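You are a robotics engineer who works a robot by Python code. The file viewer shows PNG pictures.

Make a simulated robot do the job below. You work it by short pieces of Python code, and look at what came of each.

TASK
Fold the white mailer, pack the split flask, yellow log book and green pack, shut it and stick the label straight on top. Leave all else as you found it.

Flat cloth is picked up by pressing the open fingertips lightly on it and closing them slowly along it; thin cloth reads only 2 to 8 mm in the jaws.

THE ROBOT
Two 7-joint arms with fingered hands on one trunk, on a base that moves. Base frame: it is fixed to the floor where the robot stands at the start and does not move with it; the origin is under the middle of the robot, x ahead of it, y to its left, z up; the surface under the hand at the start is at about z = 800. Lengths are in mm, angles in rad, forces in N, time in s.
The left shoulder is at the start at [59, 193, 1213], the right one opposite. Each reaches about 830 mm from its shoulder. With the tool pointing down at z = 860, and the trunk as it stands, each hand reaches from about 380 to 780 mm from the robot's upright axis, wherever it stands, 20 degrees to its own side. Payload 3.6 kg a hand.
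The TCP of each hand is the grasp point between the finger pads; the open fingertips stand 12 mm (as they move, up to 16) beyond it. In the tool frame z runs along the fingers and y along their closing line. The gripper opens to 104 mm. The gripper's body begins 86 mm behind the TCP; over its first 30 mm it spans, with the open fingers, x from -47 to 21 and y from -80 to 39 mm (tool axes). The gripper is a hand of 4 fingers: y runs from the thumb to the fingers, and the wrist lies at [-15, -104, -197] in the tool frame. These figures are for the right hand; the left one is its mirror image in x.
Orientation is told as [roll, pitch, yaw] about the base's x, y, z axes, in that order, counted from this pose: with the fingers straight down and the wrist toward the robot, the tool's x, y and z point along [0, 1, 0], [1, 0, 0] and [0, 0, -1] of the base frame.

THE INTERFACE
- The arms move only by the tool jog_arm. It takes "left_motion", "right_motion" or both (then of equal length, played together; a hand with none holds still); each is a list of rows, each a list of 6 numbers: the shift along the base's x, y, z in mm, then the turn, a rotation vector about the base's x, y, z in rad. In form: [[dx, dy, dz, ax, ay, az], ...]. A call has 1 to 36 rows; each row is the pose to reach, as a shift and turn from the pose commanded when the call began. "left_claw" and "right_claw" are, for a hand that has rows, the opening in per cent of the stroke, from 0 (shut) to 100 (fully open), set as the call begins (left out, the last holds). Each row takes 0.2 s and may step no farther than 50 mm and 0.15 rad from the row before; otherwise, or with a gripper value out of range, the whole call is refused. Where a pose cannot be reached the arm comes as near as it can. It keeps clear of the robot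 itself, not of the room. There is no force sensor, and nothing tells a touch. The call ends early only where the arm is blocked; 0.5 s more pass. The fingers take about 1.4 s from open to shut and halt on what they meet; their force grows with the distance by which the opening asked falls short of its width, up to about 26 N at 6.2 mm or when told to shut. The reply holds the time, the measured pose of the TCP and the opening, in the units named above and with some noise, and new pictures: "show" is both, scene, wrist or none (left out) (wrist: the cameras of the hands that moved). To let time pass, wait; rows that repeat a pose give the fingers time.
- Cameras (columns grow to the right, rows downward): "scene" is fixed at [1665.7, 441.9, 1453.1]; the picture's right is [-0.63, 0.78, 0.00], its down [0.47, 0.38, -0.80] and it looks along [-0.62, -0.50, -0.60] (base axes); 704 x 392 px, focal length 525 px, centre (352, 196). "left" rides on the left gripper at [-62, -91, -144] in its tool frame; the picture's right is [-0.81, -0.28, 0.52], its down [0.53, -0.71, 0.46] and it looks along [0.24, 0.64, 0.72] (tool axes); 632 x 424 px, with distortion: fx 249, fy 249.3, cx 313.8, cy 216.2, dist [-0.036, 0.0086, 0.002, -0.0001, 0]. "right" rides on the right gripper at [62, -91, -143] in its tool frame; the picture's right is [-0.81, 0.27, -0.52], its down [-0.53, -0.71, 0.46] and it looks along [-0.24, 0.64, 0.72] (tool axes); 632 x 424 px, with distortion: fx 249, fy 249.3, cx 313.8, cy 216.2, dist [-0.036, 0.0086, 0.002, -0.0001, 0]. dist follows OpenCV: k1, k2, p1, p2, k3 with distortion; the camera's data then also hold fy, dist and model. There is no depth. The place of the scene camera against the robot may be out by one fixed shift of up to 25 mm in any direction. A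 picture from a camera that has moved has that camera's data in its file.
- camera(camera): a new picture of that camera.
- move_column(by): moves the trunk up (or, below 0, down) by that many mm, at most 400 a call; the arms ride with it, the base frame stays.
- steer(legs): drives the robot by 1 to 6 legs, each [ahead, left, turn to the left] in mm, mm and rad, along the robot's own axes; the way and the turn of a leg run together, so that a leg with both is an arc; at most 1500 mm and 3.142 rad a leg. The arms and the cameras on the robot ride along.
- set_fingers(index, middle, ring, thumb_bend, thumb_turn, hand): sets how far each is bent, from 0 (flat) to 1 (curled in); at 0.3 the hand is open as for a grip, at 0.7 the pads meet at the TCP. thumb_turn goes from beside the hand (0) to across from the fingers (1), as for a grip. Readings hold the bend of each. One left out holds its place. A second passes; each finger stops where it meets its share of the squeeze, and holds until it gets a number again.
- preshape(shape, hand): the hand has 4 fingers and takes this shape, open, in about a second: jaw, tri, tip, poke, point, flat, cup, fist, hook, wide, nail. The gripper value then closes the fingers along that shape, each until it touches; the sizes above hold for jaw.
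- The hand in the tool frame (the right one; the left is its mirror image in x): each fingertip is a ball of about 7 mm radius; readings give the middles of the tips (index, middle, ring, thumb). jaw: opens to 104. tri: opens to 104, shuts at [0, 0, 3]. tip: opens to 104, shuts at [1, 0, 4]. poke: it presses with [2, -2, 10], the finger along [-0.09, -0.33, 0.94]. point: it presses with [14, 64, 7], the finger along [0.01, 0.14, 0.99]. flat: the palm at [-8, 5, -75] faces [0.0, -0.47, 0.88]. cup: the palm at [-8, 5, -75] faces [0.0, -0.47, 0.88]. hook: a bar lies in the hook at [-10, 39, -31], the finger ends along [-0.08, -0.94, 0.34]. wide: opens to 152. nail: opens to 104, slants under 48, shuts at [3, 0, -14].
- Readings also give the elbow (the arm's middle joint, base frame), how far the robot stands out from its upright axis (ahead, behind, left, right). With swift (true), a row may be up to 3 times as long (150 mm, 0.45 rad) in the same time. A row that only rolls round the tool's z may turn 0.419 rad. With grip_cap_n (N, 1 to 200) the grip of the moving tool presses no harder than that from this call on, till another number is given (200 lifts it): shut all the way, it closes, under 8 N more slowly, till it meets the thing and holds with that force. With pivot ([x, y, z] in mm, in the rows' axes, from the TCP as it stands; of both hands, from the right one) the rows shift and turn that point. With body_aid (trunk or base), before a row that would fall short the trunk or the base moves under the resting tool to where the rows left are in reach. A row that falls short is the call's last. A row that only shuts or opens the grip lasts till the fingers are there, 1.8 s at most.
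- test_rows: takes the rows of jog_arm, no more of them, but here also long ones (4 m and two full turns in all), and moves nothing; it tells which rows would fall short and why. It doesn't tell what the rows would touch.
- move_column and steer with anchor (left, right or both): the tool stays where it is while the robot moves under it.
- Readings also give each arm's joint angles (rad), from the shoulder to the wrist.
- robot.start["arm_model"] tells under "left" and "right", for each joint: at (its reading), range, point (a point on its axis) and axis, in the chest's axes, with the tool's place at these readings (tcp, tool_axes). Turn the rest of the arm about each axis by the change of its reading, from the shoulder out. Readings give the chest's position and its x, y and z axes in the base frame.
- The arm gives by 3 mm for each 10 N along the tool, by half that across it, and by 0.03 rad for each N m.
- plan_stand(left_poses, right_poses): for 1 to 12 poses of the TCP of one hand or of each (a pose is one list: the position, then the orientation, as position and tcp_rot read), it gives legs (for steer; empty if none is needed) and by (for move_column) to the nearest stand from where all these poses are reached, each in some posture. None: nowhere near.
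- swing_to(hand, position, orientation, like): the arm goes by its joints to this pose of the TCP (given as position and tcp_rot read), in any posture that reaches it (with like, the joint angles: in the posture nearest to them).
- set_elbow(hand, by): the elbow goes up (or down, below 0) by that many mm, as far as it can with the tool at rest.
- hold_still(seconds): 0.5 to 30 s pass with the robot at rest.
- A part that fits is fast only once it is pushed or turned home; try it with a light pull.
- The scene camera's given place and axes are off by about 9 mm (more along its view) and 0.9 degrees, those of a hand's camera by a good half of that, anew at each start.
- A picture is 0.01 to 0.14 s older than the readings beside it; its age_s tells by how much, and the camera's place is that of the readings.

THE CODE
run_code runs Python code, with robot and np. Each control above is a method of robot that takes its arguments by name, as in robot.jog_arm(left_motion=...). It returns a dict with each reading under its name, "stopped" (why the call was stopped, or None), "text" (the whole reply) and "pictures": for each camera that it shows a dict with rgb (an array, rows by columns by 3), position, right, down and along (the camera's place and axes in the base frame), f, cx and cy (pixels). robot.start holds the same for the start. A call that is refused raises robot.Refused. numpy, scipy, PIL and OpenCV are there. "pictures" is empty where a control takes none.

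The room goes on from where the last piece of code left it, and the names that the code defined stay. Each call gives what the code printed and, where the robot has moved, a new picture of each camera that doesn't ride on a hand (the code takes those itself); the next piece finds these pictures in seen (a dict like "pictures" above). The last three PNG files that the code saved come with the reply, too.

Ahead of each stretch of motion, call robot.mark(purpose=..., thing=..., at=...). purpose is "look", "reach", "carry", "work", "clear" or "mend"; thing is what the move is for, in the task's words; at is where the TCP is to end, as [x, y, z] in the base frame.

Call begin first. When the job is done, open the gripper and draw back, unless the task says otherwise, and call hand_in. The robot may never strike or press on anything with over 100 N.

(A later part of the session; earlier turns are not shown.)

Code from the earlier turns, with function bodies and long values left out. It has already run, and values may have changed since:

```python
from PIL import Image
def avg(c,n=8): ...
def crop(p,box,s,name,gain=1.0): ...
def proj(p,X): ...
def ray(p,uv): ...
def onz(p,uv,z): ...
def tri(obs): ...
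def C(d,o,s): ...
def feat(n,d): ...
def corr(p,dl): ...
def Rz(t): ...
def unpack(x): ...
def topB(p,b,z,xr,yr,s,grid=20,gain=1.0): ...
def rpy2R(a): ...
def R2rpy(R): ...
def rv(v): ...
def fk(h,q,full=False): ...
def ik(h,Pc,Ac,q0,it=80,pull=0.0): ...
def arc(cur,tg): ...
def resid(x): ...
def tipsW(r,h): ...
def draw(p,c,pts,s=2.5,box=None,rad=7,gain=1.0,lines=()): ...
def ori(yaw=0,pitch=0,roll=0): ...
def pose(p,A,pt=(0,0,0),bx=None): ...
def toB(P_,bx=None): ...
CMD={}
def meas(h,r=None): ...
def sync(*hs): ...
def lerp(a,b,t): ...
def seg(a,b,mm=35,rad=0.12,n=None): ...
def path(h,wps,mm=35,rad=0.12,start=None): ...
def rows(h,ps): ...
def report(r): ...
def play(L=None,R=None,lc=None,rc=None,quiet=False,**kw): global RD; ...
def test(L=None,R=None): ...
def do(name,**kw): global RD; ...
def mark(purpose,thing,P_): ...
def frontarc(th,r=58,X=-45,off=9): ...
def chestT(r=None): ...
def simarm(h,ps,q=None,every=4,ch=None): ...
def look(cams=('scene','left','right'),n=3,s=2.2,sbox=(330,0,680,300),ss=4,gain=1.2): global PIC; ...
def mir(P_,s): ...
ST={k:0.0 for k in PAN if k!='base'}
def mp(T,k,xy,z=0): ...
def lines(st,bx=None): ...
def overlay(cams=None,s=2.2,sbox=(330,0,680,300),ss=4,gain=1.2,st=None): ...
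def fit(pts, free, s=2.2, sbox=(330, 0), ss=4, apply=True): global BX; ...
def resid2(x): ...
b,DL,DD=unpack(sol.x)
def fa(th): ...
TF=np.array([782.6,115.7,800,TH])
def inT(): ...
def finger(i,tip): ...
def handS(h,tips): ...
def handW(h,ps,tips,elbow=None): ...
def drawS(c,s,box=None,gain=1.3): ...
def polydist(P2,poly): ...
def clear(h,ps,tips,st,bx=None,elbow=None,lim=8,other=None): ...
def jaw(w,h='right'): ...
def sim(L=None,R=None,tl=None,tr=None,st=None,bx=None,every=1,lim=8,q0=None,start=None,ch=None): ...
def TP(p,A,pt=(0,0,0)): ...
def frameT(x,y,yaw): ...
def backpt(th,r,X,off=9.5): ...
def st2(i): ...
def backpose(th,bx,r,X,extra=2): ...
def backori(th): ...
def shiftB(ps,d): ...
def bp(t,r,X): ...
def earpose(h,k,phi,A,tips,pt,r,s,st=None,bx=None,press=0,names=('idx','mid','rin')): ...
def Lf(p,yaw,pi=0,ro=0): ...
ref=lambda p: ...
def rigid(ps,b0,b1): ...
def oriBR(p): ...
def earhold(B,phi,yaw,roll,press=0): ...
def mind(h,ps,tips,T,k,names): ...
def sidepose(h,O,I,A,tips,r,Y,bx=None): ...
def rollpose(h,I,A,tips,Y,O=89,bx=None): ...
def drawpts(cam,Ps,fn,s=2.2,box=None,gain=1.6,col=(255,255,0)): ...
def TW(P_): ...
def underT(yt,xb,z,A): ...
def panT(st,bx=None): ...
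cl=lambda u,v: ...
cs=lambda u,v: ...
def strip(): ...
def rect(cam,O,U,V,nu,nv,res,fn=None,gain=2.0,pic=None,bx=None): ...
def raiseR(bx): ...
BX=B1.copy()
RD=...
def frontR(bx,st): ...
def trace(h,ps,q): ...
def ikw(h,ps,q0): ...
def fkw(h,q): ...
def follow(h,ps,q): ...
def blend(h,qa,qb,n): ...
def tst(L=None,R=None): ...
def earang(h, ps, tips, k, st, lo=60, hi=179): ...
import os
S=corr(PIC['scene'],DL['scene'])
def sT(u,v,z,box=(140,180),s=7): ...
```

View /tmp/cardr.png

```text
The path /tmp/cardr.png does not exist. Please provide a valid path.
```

```python
Image.fromarray(topB(S,TF,20,(-780,-560),(-80,180),4,20,1.3)).save('a.png')
crop(PIC['scene'],(50,50,300,270),5.5,'b.png',1.3)
print(os.getcwd()); print(toB(S['position'],TF))
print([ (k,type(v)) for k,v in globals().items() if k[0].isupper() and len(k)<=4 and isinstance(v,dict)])
```

```text
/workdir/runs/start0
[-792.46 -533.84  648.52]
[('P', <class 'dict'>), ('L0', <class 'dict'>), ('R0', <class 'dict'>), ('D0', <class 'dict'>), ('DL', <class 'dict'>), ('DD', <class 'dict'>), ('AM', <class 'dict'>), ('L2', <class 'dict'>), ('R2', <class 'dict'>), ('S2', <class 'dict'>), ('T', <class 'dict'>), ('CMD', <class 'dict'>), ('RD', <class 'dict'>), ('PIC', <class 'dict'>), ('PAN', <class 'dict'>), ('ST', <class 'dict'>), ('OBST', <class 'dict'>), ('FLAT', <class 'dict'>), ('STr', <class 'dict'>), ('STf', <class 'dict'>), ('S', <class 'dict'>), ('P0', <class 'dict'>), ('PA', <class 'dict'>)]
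at 249 s; pictures: a.png, b.png
```

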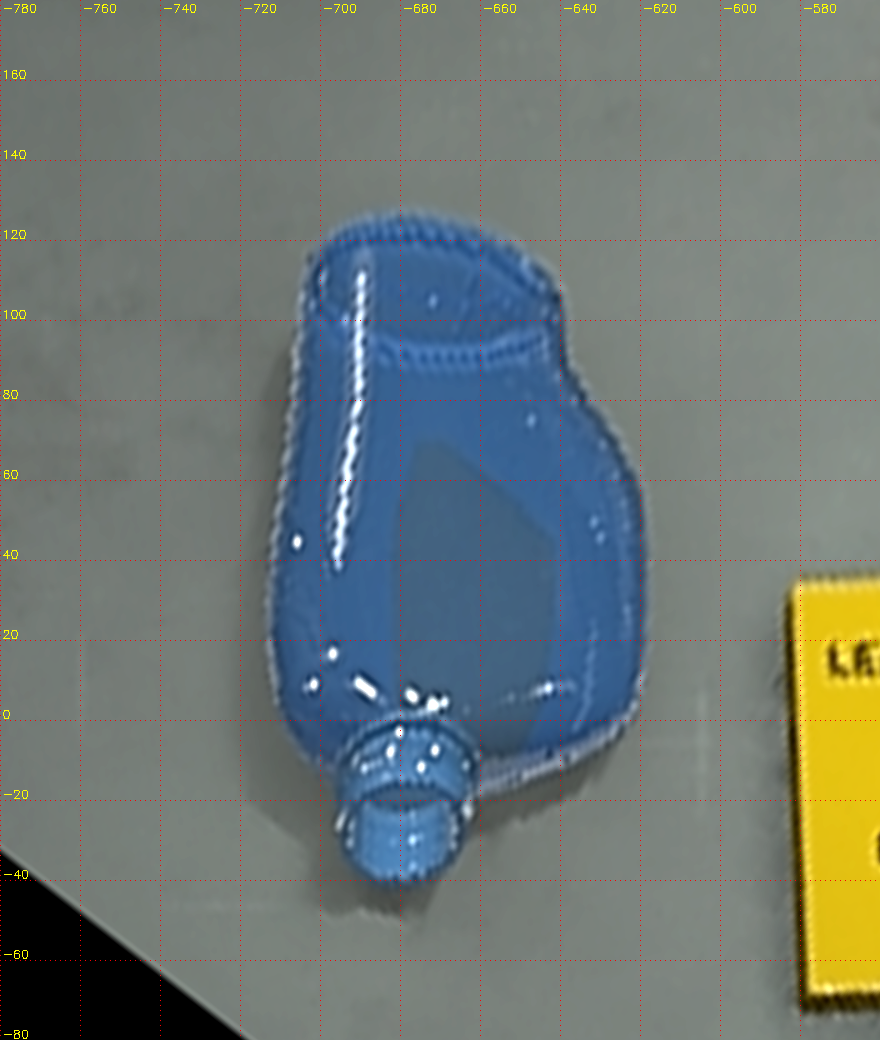

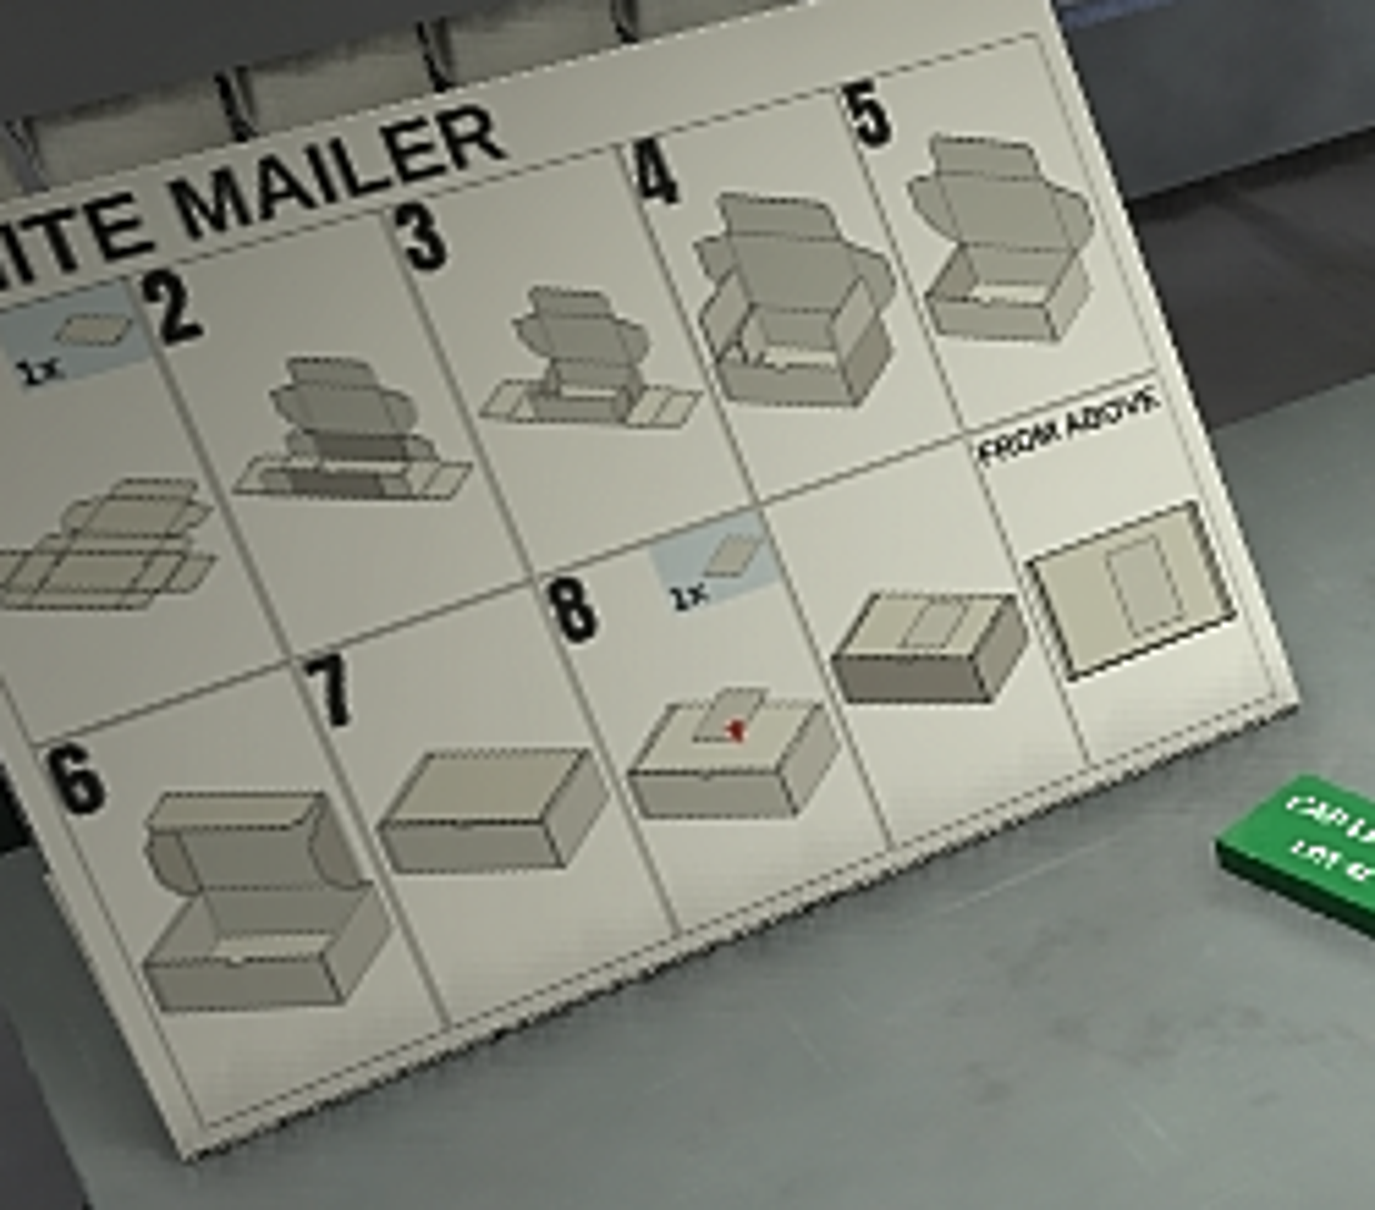

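```python
inT()
for tgt in ((-115,15,0),(-115,25,0),(-125,20,0)):
    B1=frameT(*tgt)
    L0_=shiftB(CMD['left'],(0,0,5.5)); R0_=shiftB(CMD['right'],(0,0,5.5))
    n=4
    Bs=[BX+(B1-BX)*s for s in (0.15,0.45,0.8,1.0)]
    L=[L0_]+[rigid(L0_,BX,b) for b in Bs]; R=[R0_]+[rigid(R0_,BX,b) for b in Bs]
    print(tgt,tst(L,R))
    print(follow('left',L,np.array(RD['left_joint angles'])),follow('right',R,np.array(RD['right_joint angles'])))
```

```text
box in table frame [-99.5  -3.5   0. ] -12.4
(-115, 15, 0) every row is in reach
(array([ 0.45, -0.09,  0.1 ,  2.04, -2.83,  1.42,  2.97]), np.float64(4.603816284233247)) (array([ 1.44,  0.44, -1.26,  1.32, -1.62,  1.06,  2.3 ]), np.float64(0.005741634871048509))
(-115, 25, 0) every row is in reach
(array([ 0.48, -0.09,  0.1 ,  2.01, -2.83,  1.41,  2.97]), np.float64(4.818400640508121)) (array([ 1.45,  0.41, -1.26,  1.26, -1.6 ,  1.07,  2.26]), np.float64(0.00855619001045113))
(-125, 20, 0) every row is in reach
(array([ 0.47, -0.08,  0.11,  2.03, -2.83,  1.43,  2.97]), np.float64(1.5262329323127517)) (array([ 1.44,  0.4 , -1.26,  1.28, -1.62,  1.06,  2.29]), np.float64(0.0076314441409136785))
at 249 s; pictures: scene
```

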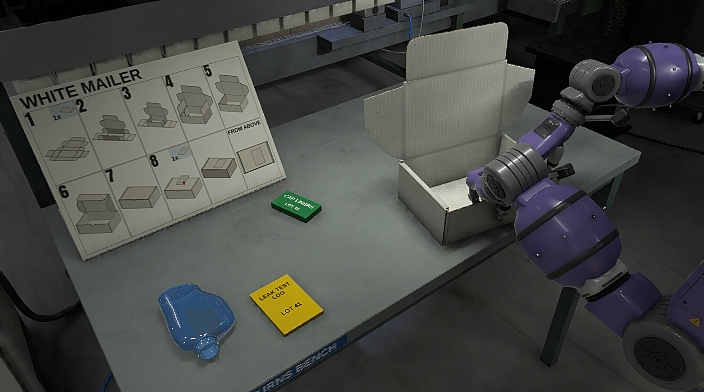

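```python
look(('left','right'),n=8)
rect('left',(105,-80,100),(1,0,0),(0,0,-1),35,35,20,'a.png',1.8)
rect('right',(105,-80,100),(1,0,0),(0,0,-1),35,35,20,'b.png',1.2)
QL=corr(PIC['left'],DL['left']);QR=corr(PIC['right'],DL['right'])
for a,b in (((455.5,121.5),(295.8,207.5)),((469.5,120.8),(283,213.2)),((462.8,119.2),(290,216))):
    X,e=tri([(QL,a),(QR,b)]); print(toB(X).round(1),e)
print(toB(QL['position']),toB(QR['position']))
crop(PIC['right'],(330,40,470,170),9,'c.png',1.3)
```

```text
[121.2 -78.6  85.4] [0.1, 0.1]
[127.7 -83.3  84.3] [0.1, 0.1]
[126.8 -79.2  84.4] [0.2, 0.2]
[   0.28 -191.86  191.19] [ 199.54 -103.41  180.13]
at 249 s; pictures: a.png, b.png, c.png
```

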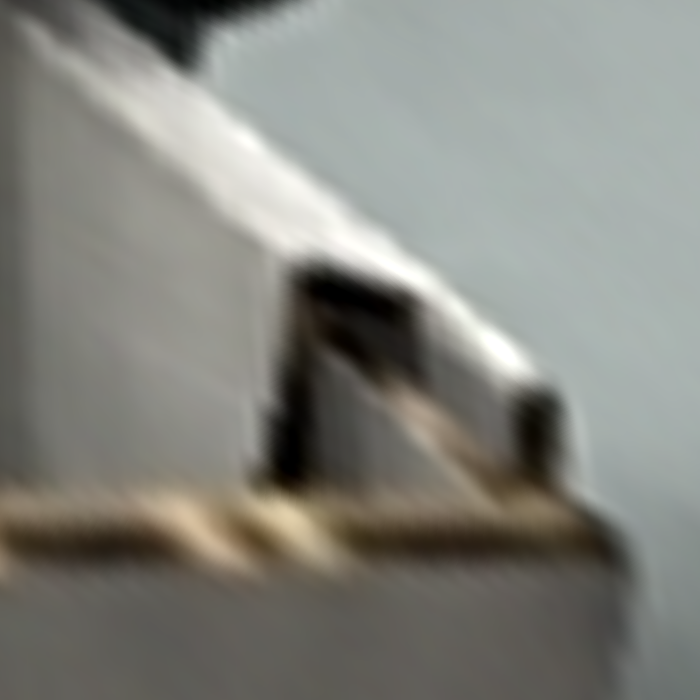

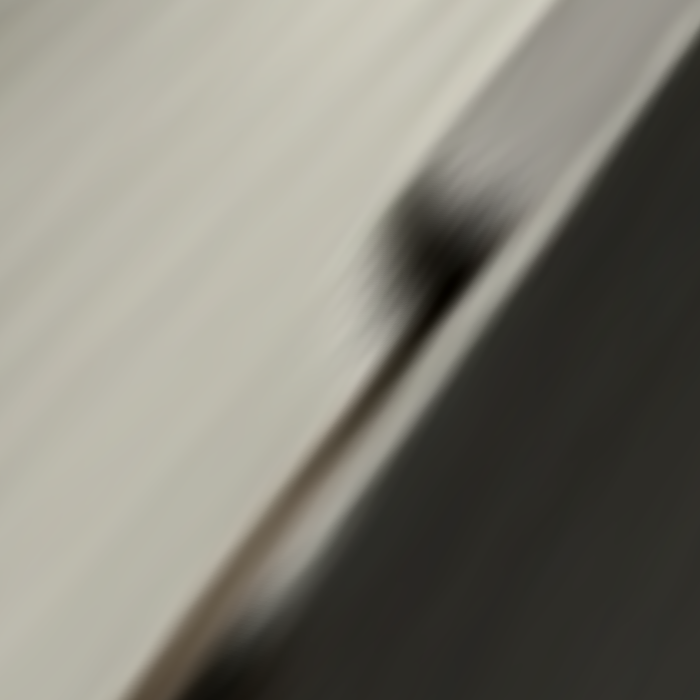

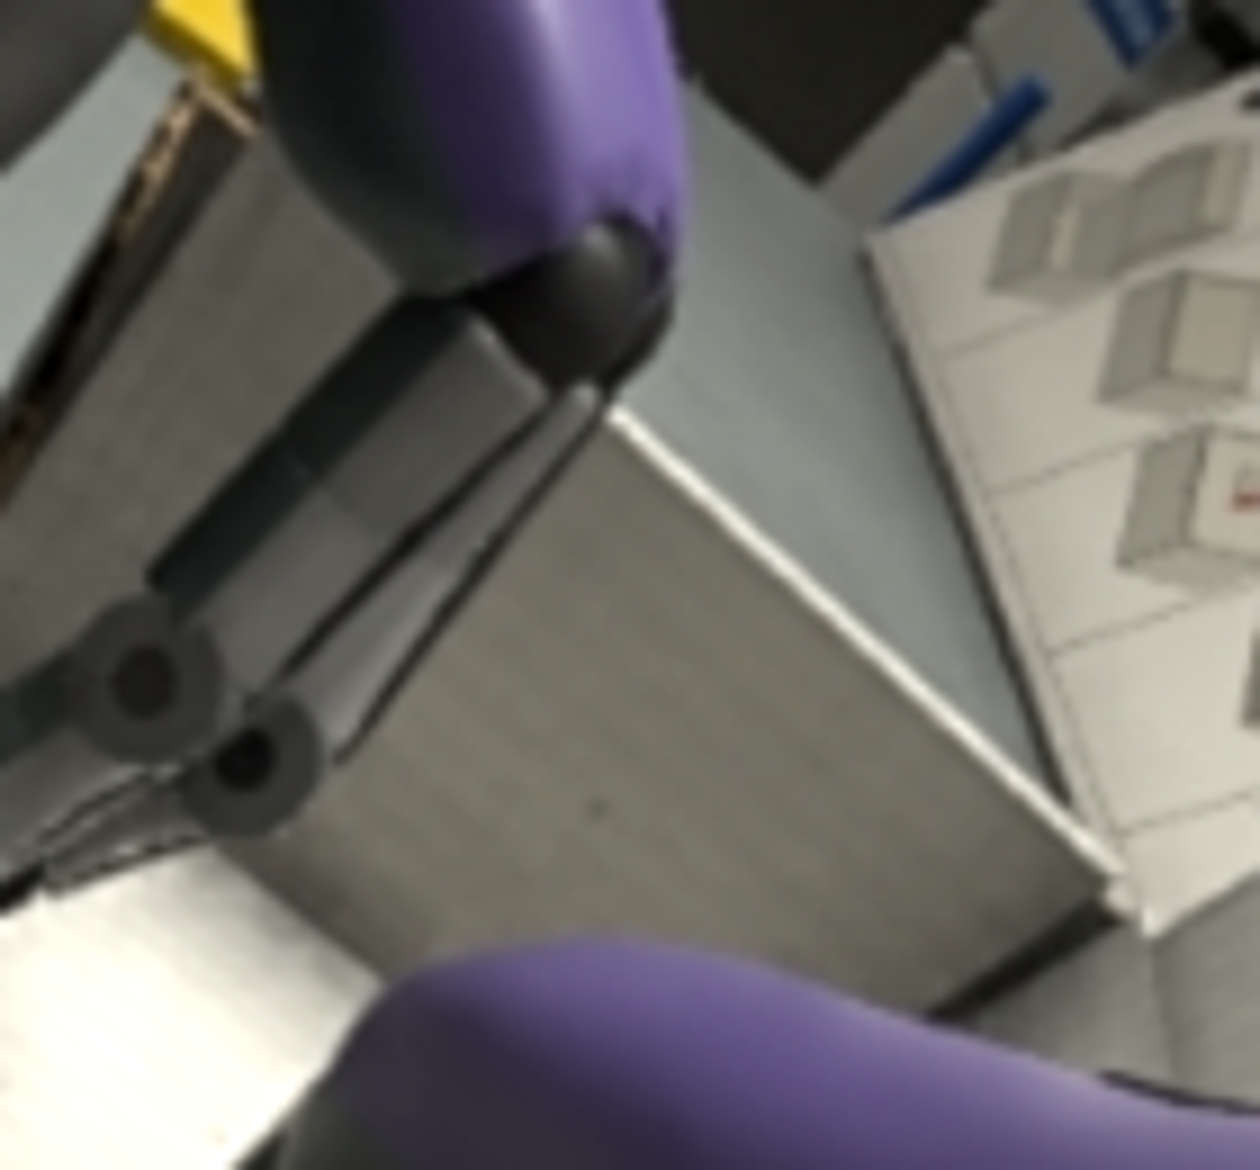

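```python
B1=frameT(-115,20,-5)
L0_=shiftB(CMD['left'],(0,0,5.5)); R0_=shiftB(CMD['right'],(0,0,6.0))
Bs=[BX+(B1-BX)*s for s in (0.12,0.4,0.72,0.93,1.0)]
L=[L0_]+[rigid(L0_,BX,b) for b in Bs]; R=[R0_]+[rigid(R0_,BX,b) for b in Bs]
L.append(rigid(CMD['left'],BX,B1))
print(tst(L,R+[R[-1]]))
mark('carry','white mailer',L[-1])
BXold=BX.copy(); BX=B1.copy()
play(L,R)
mark('clear','white mailer',CMD['right'])
play(R=[CMD['right']],rc=40)
look(sbox=(260,0,610,320))
rect('left',(105,-80,100),(1,0,0),(0,0,-1),35,35,20,'a.png',1.8)
crop(PIC['left'],(0,0,632,424),2.2,'left.png',1.3);crop(PIC['right'],(0,0,632,424),2.2,'right.png',1.3)
```

```text
every row is in reach
left tcp [-10.1 -86.2  38.7] err [-0.2 -2.3  6.7] [11.  3. -1.] w 0.0 bend [0.71, 0.72, 0.72, 0.69, 1.0] elbow [ -52. -456.  105.]
   tips [[-3.2, -83.4, 36.2], [-20.5, -82.7, 33.0], [-36.8, -82.6, 32.9], [-7.9, -94.5, 36.8]] q [ 0.48  0.01  0.06  2.01 -2.74  1.42  2.98]
right tcp [116.3 -40.4  34.3] err [ 0.3 -2.4  1.3] [-1. -2.  2.] w 9.6 bend [0.73, 0.73, 0.73, 0.7, 1.0] elbow [ 432. -211.  262.]
   tips [[112.5, -47.2, 37.1], [112.1, -29.5, 37.5], [113.6, -13.7, 40.5], [135.1, -41.2, 30.1]] q [ 1.42  0.46 -1.26  1.41 -1.7   1.02  2.45]
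t 251.1 stopped None chest [ 152. -507.  421.] {"left joints allow a turn about the tool's z of": [6.283, 0.0], "right joints allow a turn about the tool's z of": [0.349, -1.222]}
left tcp [-10.2 -86.3  38.8] err [-0.3 -2.3  6.8] [11.  3. -1.] w 0.0 bend [0.71, 0.72, 0.72, 0.69, 1.0] elbow [ -52. -456.  105.]
   tips [[-3.3, -83.4, 36.3], [-20.1, -81.4, 33.4], [-36.9, -82.6, 33.0], [-8.0, -94.6, 35.4]] q [ 0.48  0.01  0.06  2.01 -2.74  1.42  2.98]
right tcp [116.6 -41.4  33.7] err [ 0.6 -3.4  0.7] [-3.  2. -1.] w 41.2 bend [0.54, 0.55, 0.54, 0.54, 1.0] elbow [ 431. -212.  258.]
   tips [[89.6, -46.3, 28.5], [90.4, -29.3, 28.2], [89.4, -13.0, 32.8], [146.1, -42.8, 32.3]] q [ 1.41  0.46 -1.26  1.4  -1.7   1.02  2.45]
t 252.6 stopped None chest [ 152. -506.  421.] {"right joints allow a turn about the tool's z of": [0.349, -1.222]}
at 253 s; pictures: scene, a.png, left.png, right.png
```

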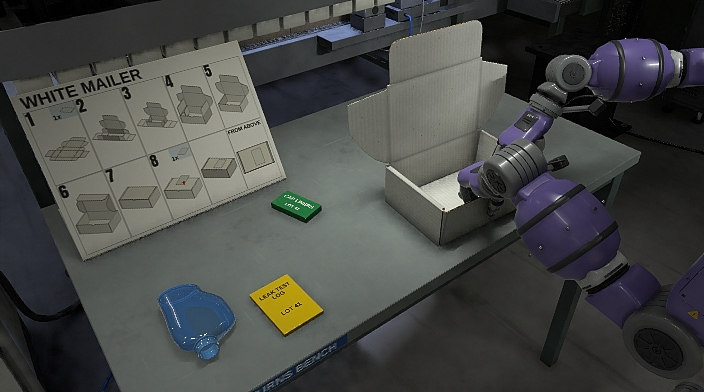

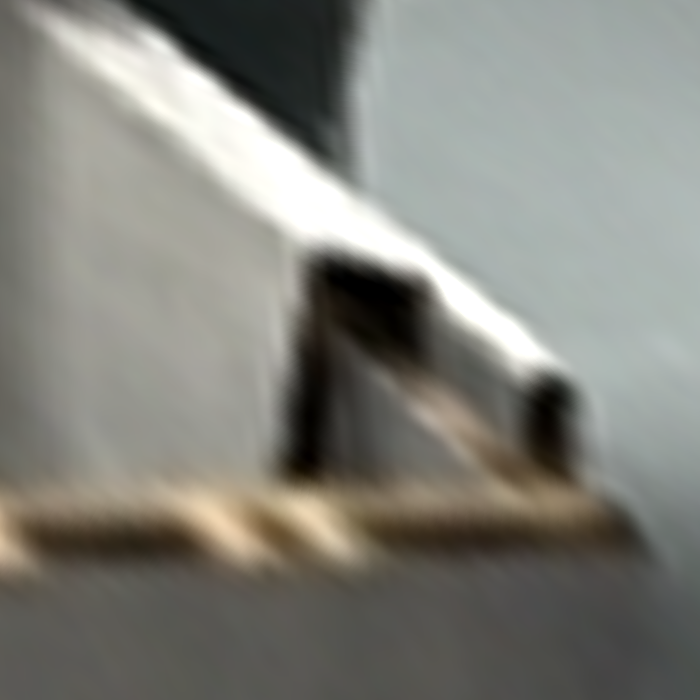

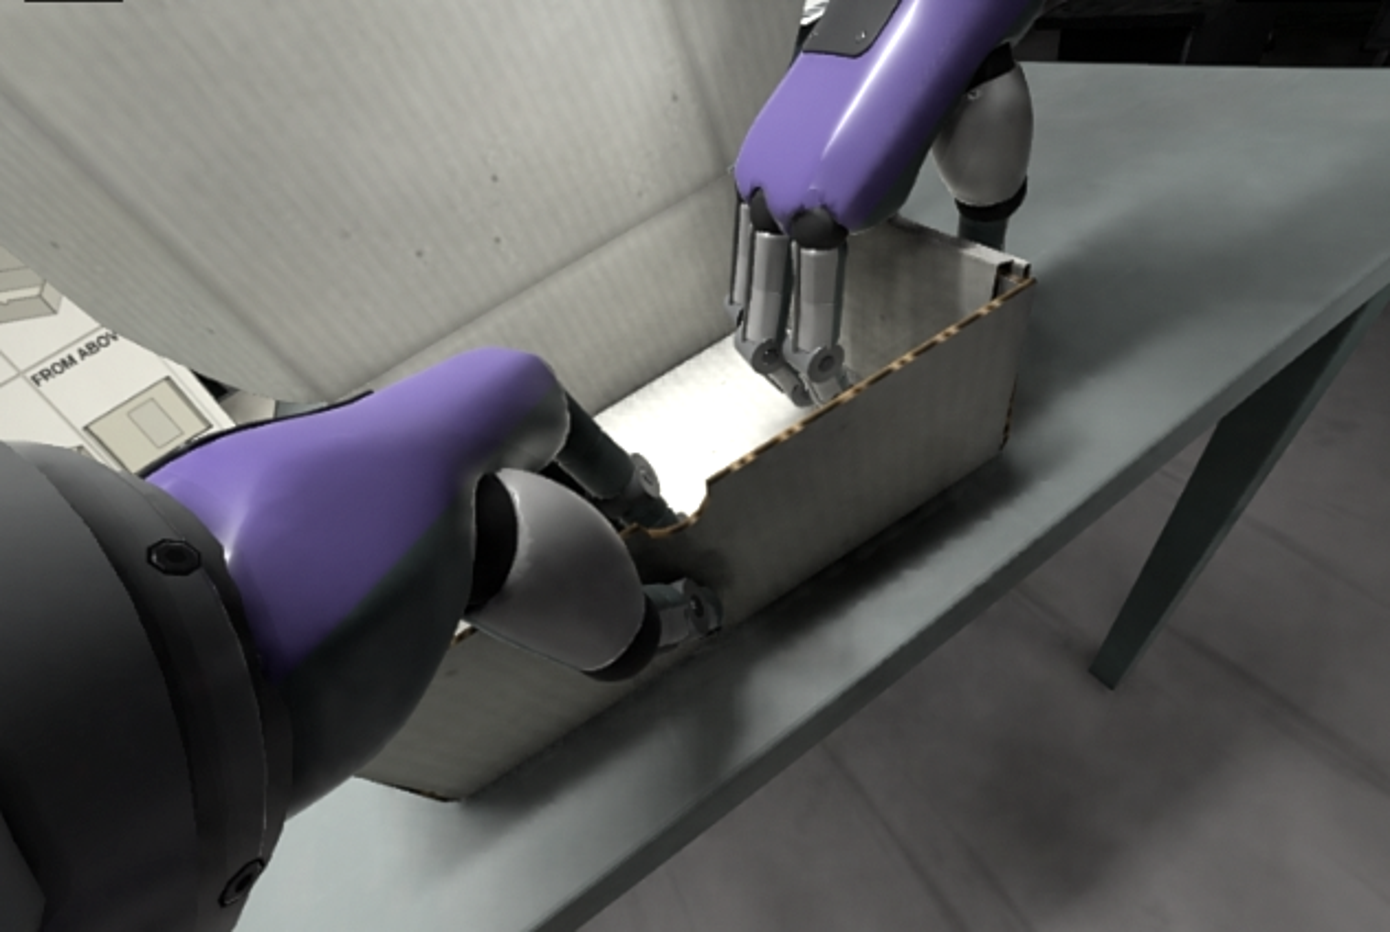

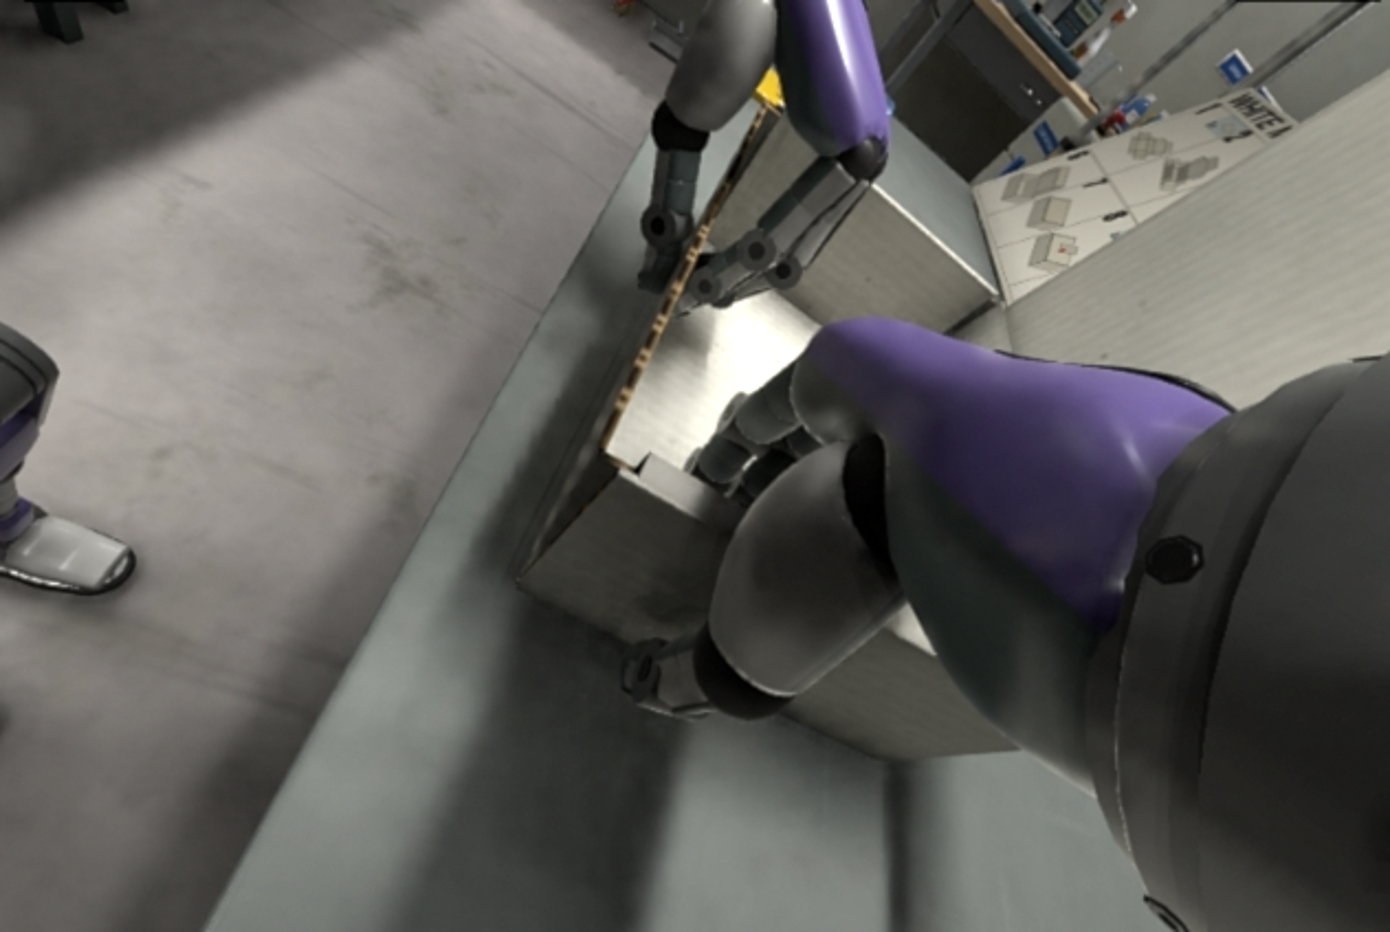

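```python
A=ori(88,5,0); tm=np.array(RD['right_fingertips'])[:2].mean(0); print(tm)
up=shiftB(CMD['right'],(3,12,48))
p1=pose((108,-12,108),A,tm); p2=pose((122.3,-2,102),A,tm); p3=pose((122.3,-2,93),A,tm); p4=pose((122.3,-2,85.5),A,tm)
R=path('right',[up+(30,),p1,p2,p3,p4+(4,)])
print(tst(R=R)); sim(R=R,lim=6)
```

```text
[-2.6  26.85  4.45]
every row is in reach
0  R q4=1.4 q6=1.1 {}
1  R q4=1.4 q6=1.1 {}
2  R q4=1.4 q6=1.1 {}
3  R q4=1.4 q6=1.1 {}
4  R q4=1.4 q6=1.1 {}
5  R q4=1.4 q6=1.1 {Or: mid6:0i, Ir: mid6:-0i}
6  R q4=1.4 q6=1.1 {Or: mid6:-3i, Ir: mid6:-4i}
7  R q4=1.4 q6=1.1 {EBr: ring6:6o, EFr: idx6:3i, Or: mid6:-5i, Ir: idx6:-7i}
at 253 s; pictures: scene
```

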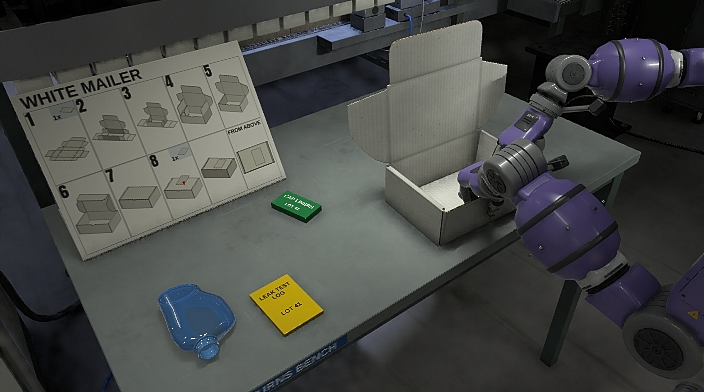

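```python
mark('work','white mailer right wall',p4)
play(R=R)
look(sbox=(260,0,610,320))
rect('left',(105,-80,100),(1,0,0),(0,0,-1),35,35,20,'a.png',1.8)
crop(PIC['left'],(0,0,632,424),2.2,'left.png',1.3);crop(PIC['right'],(0,0,632,424),2.2,'right.png',1.3)
```

```text
left tcp [-10.2 -86.4  38.8] err [-0.3 -2.4  6.8] [11.  3. -1.] w 0.0 bend [0.71, 0.72, 0.72, 0.69, 1.0] elbow [ -52. -456.  105.]
   tips [[-3.3, -83.5, 36.3], [-20.1, -81.4, 33.4], [-36.9, -82.7, 33.0], [-8.2, -94.5, 36.5]] q [ 0.48  0.01  0.06  2.01 -2.74  1.42  2.98]
right tcp [144.9  -7.1  94.3] err [-4.4 -1.6  6.7] [12. 17. -0.] w 41.7 bend [0.54, 0.57, 0.54, 0.54, 1.0] elbow [ 462. -216.  281.]
   tips [[117.5, -12.1, 92.8], [120.6, 5.2, 95.2], [118.9, 20.6, 97.3], [173.9, -8.5, 88.8]] q [ 1.46  0.56 -1.14  1.39 -1.5   1.06  2.28]
t 254.7 stopped None chest [ 152. -507.  421.] {"right joints allow a turn about the tool's z of": [0.349, -1.222]}
at 255 s; pictures: scene, a.png, left.png, right.png
```

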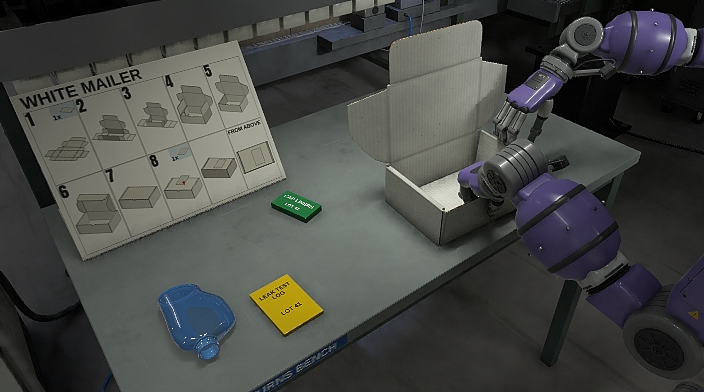

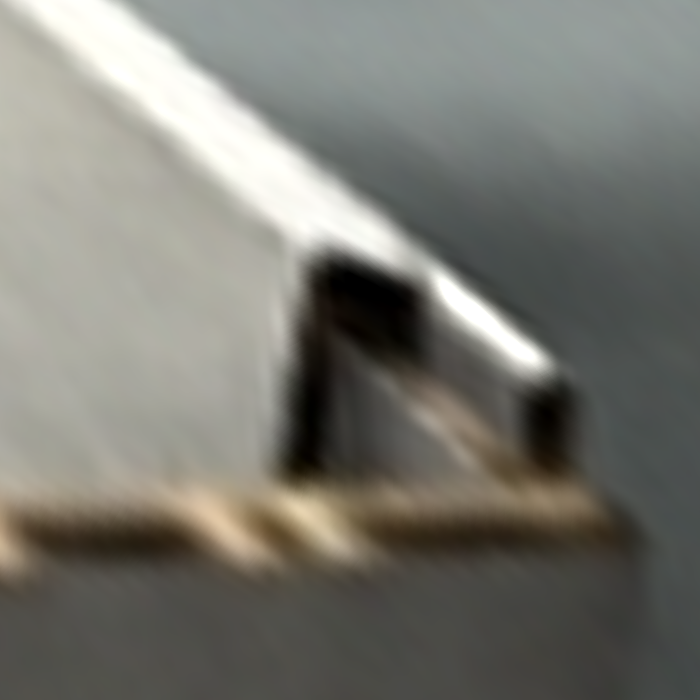

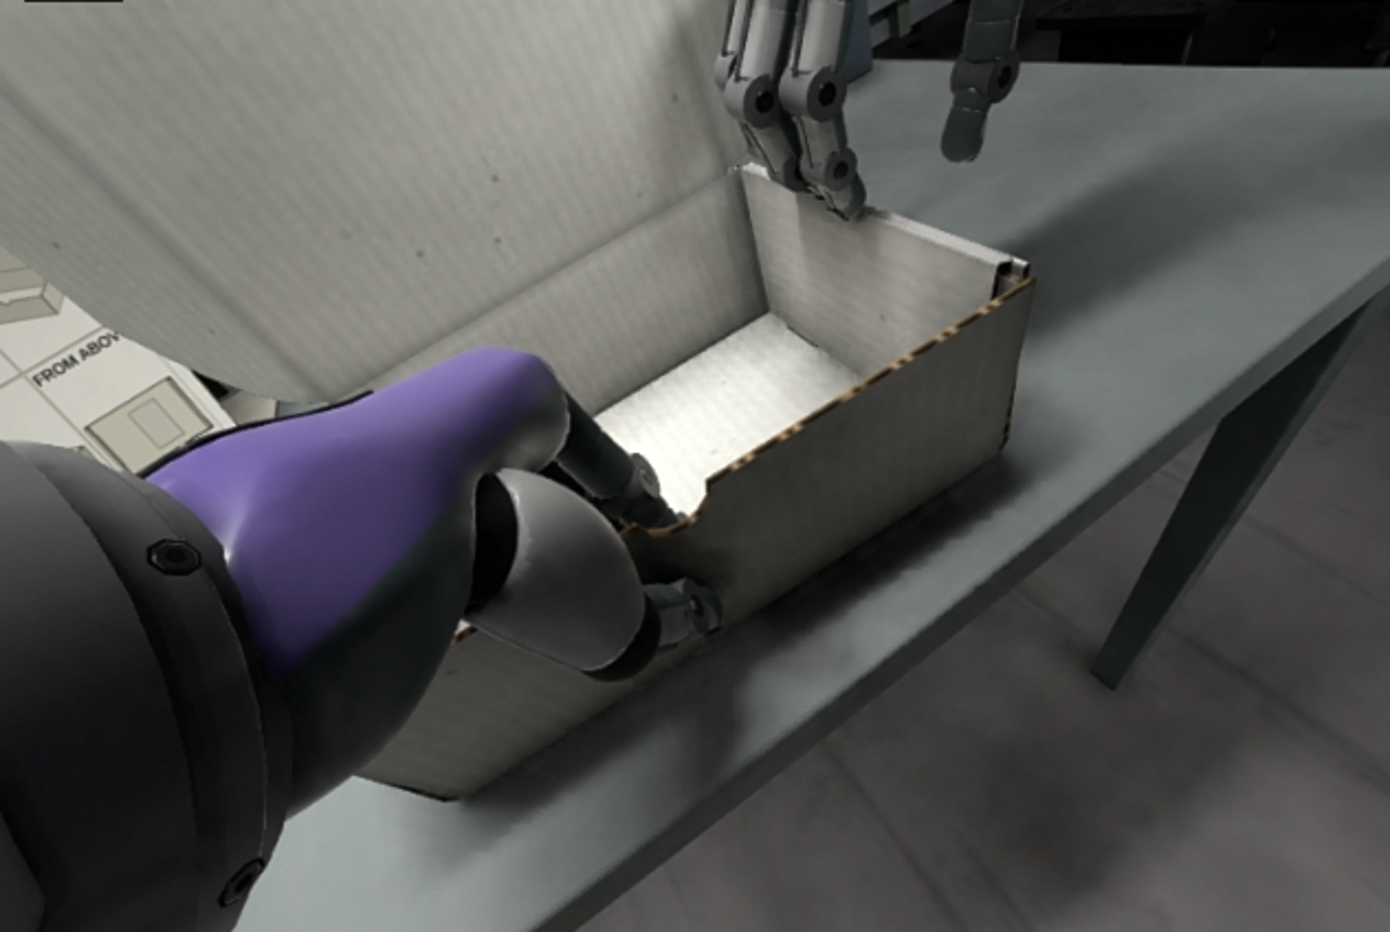

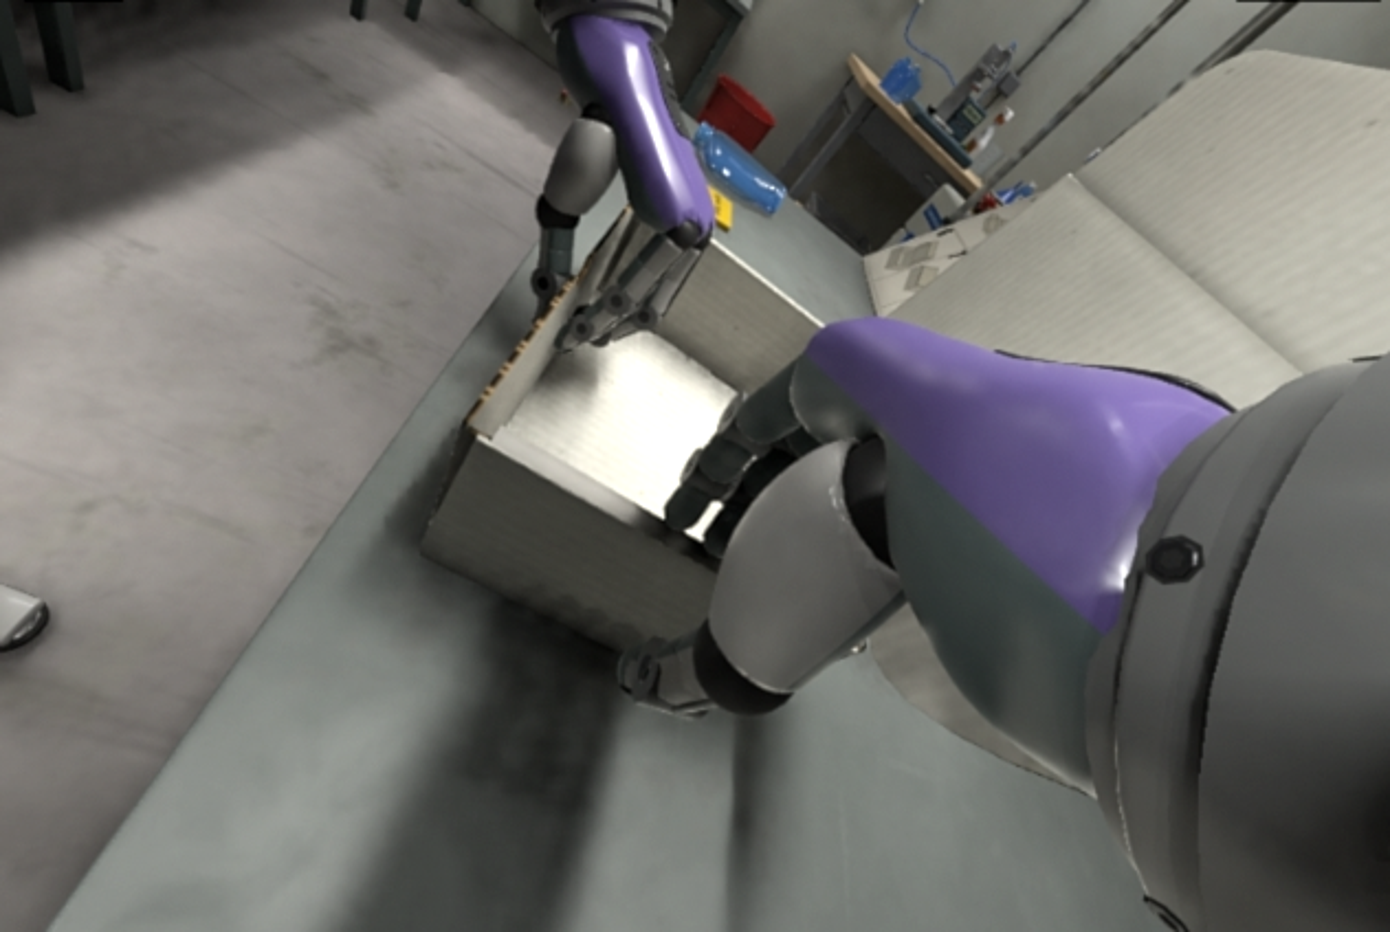

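```python
look(('left','right'),n=12)
crop(PIC['left'],(335,125,405,185),18,'a.png',1.3)
crop(PIC['right'],(270,135,350,195),16,'b.png',1.3)
crop(PIC['right'],(290,40,380,115),14,'c.png',1.3)
```

```text
at 255 s; pictures: a.png, b.png, c.png
```

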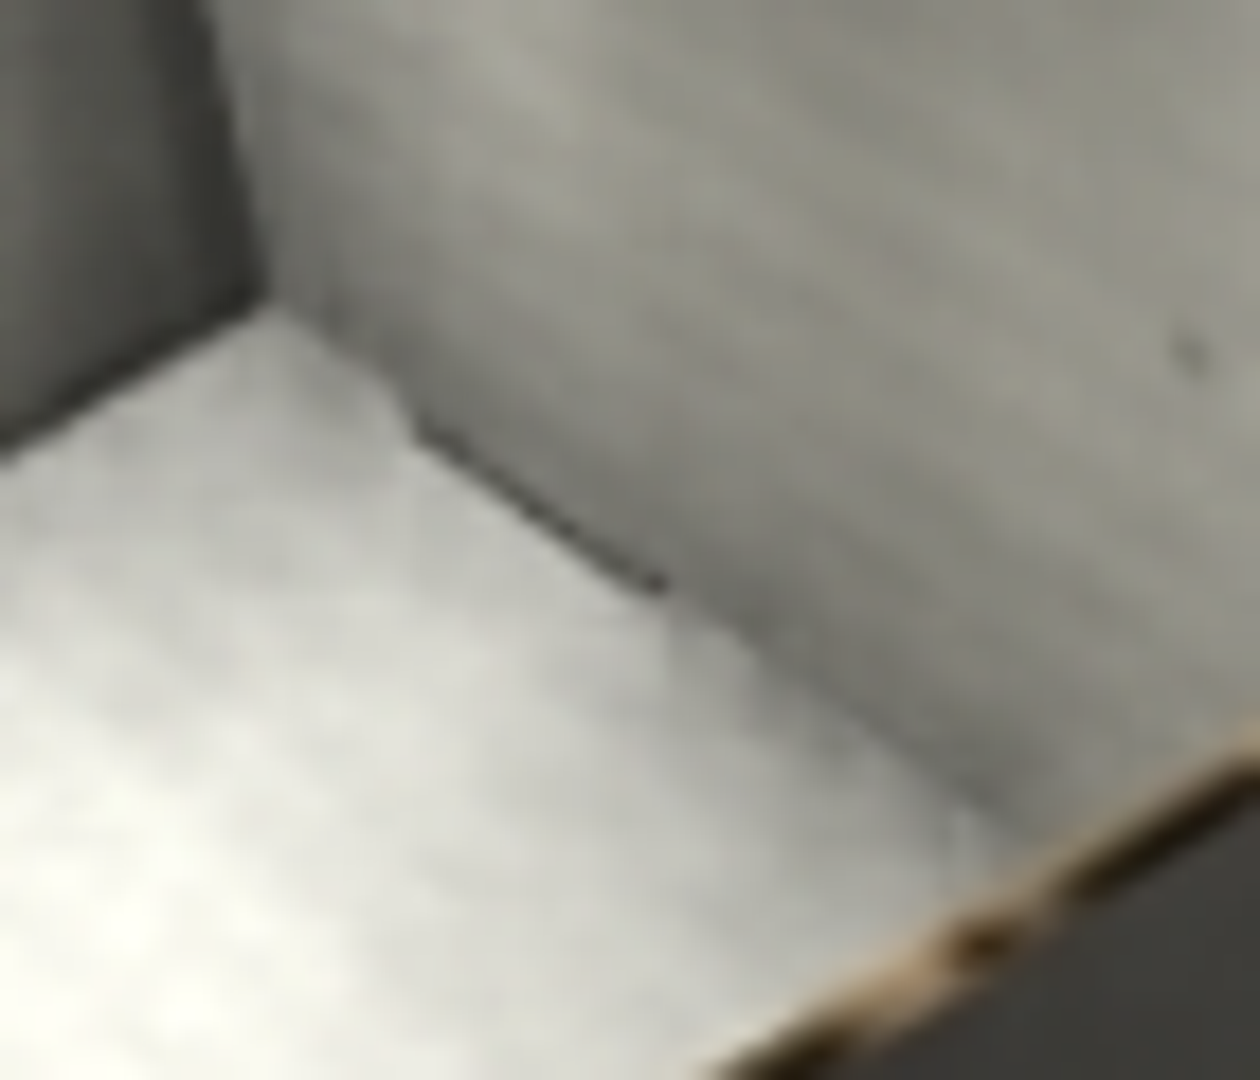

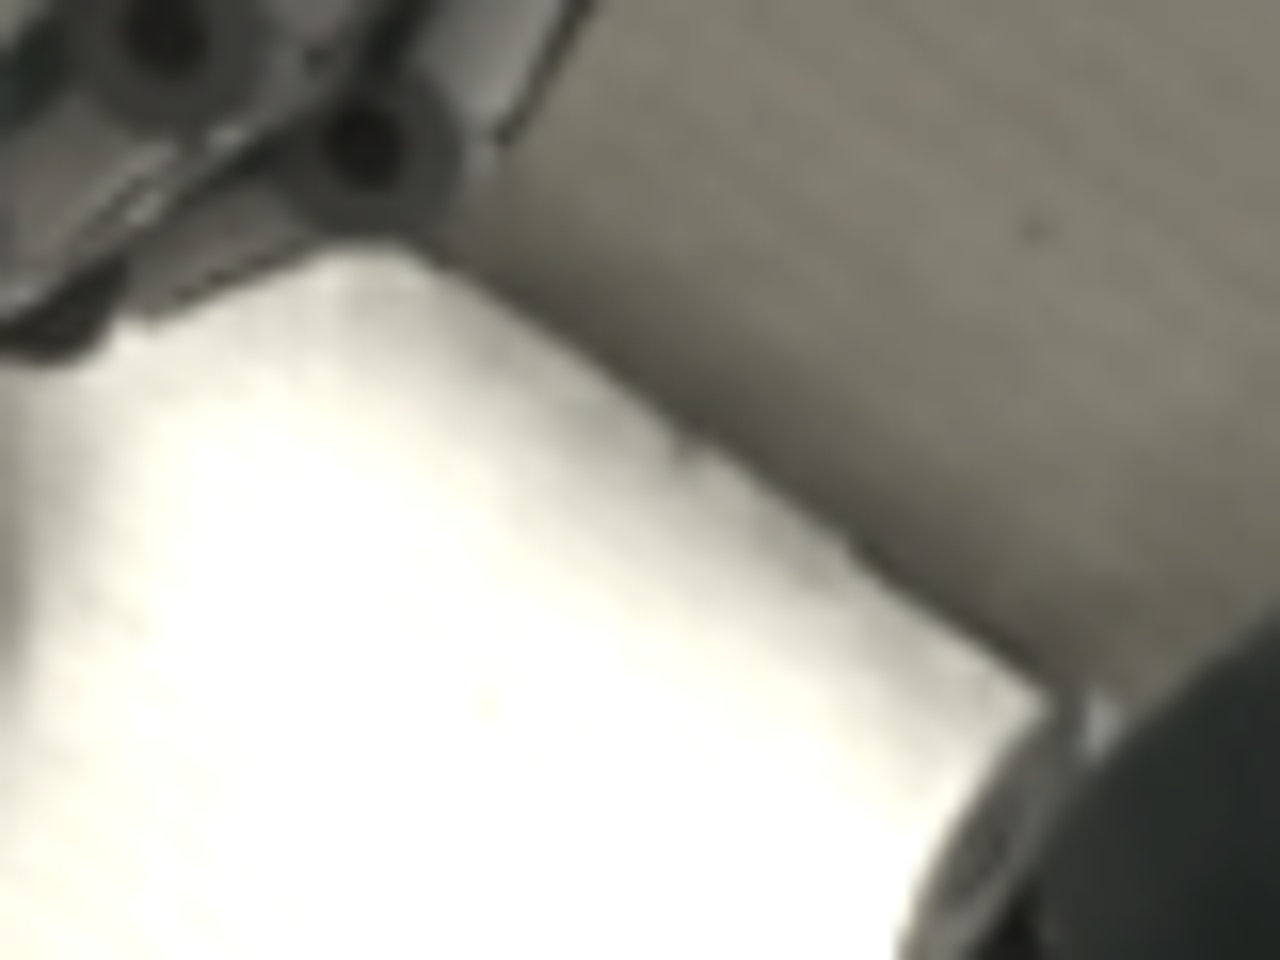

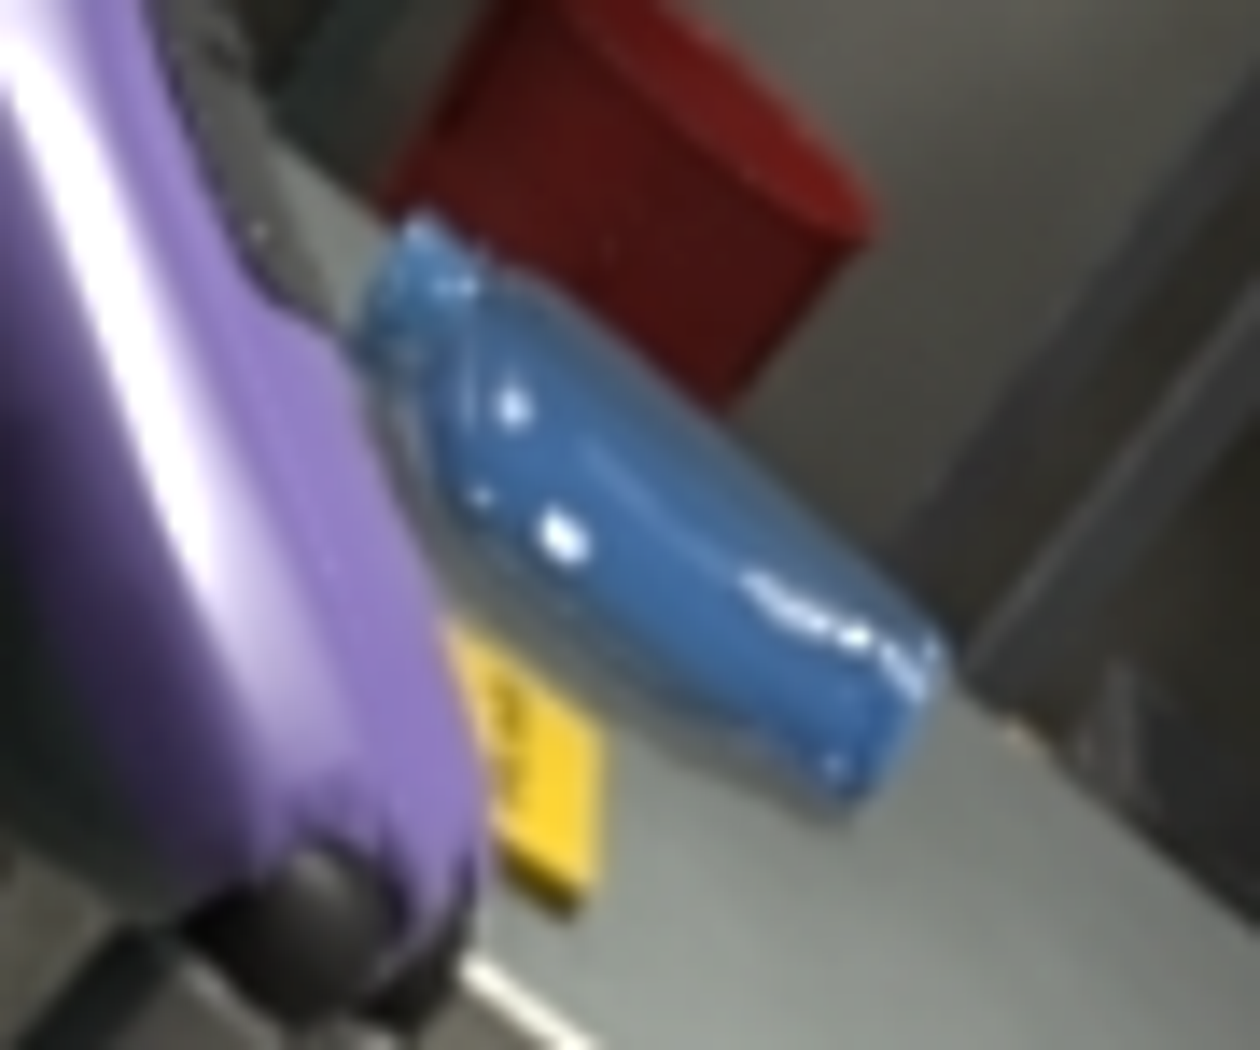

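```python
FL_R=PIC['right']
ST.update(EBr=90,Ir=180)
look(n=5,sbox=(260,0,610,320)); overlay(sbox=(260,0,610,320))
```

```text
at 255 s; pictures: scene.png, left.png, right.png
```

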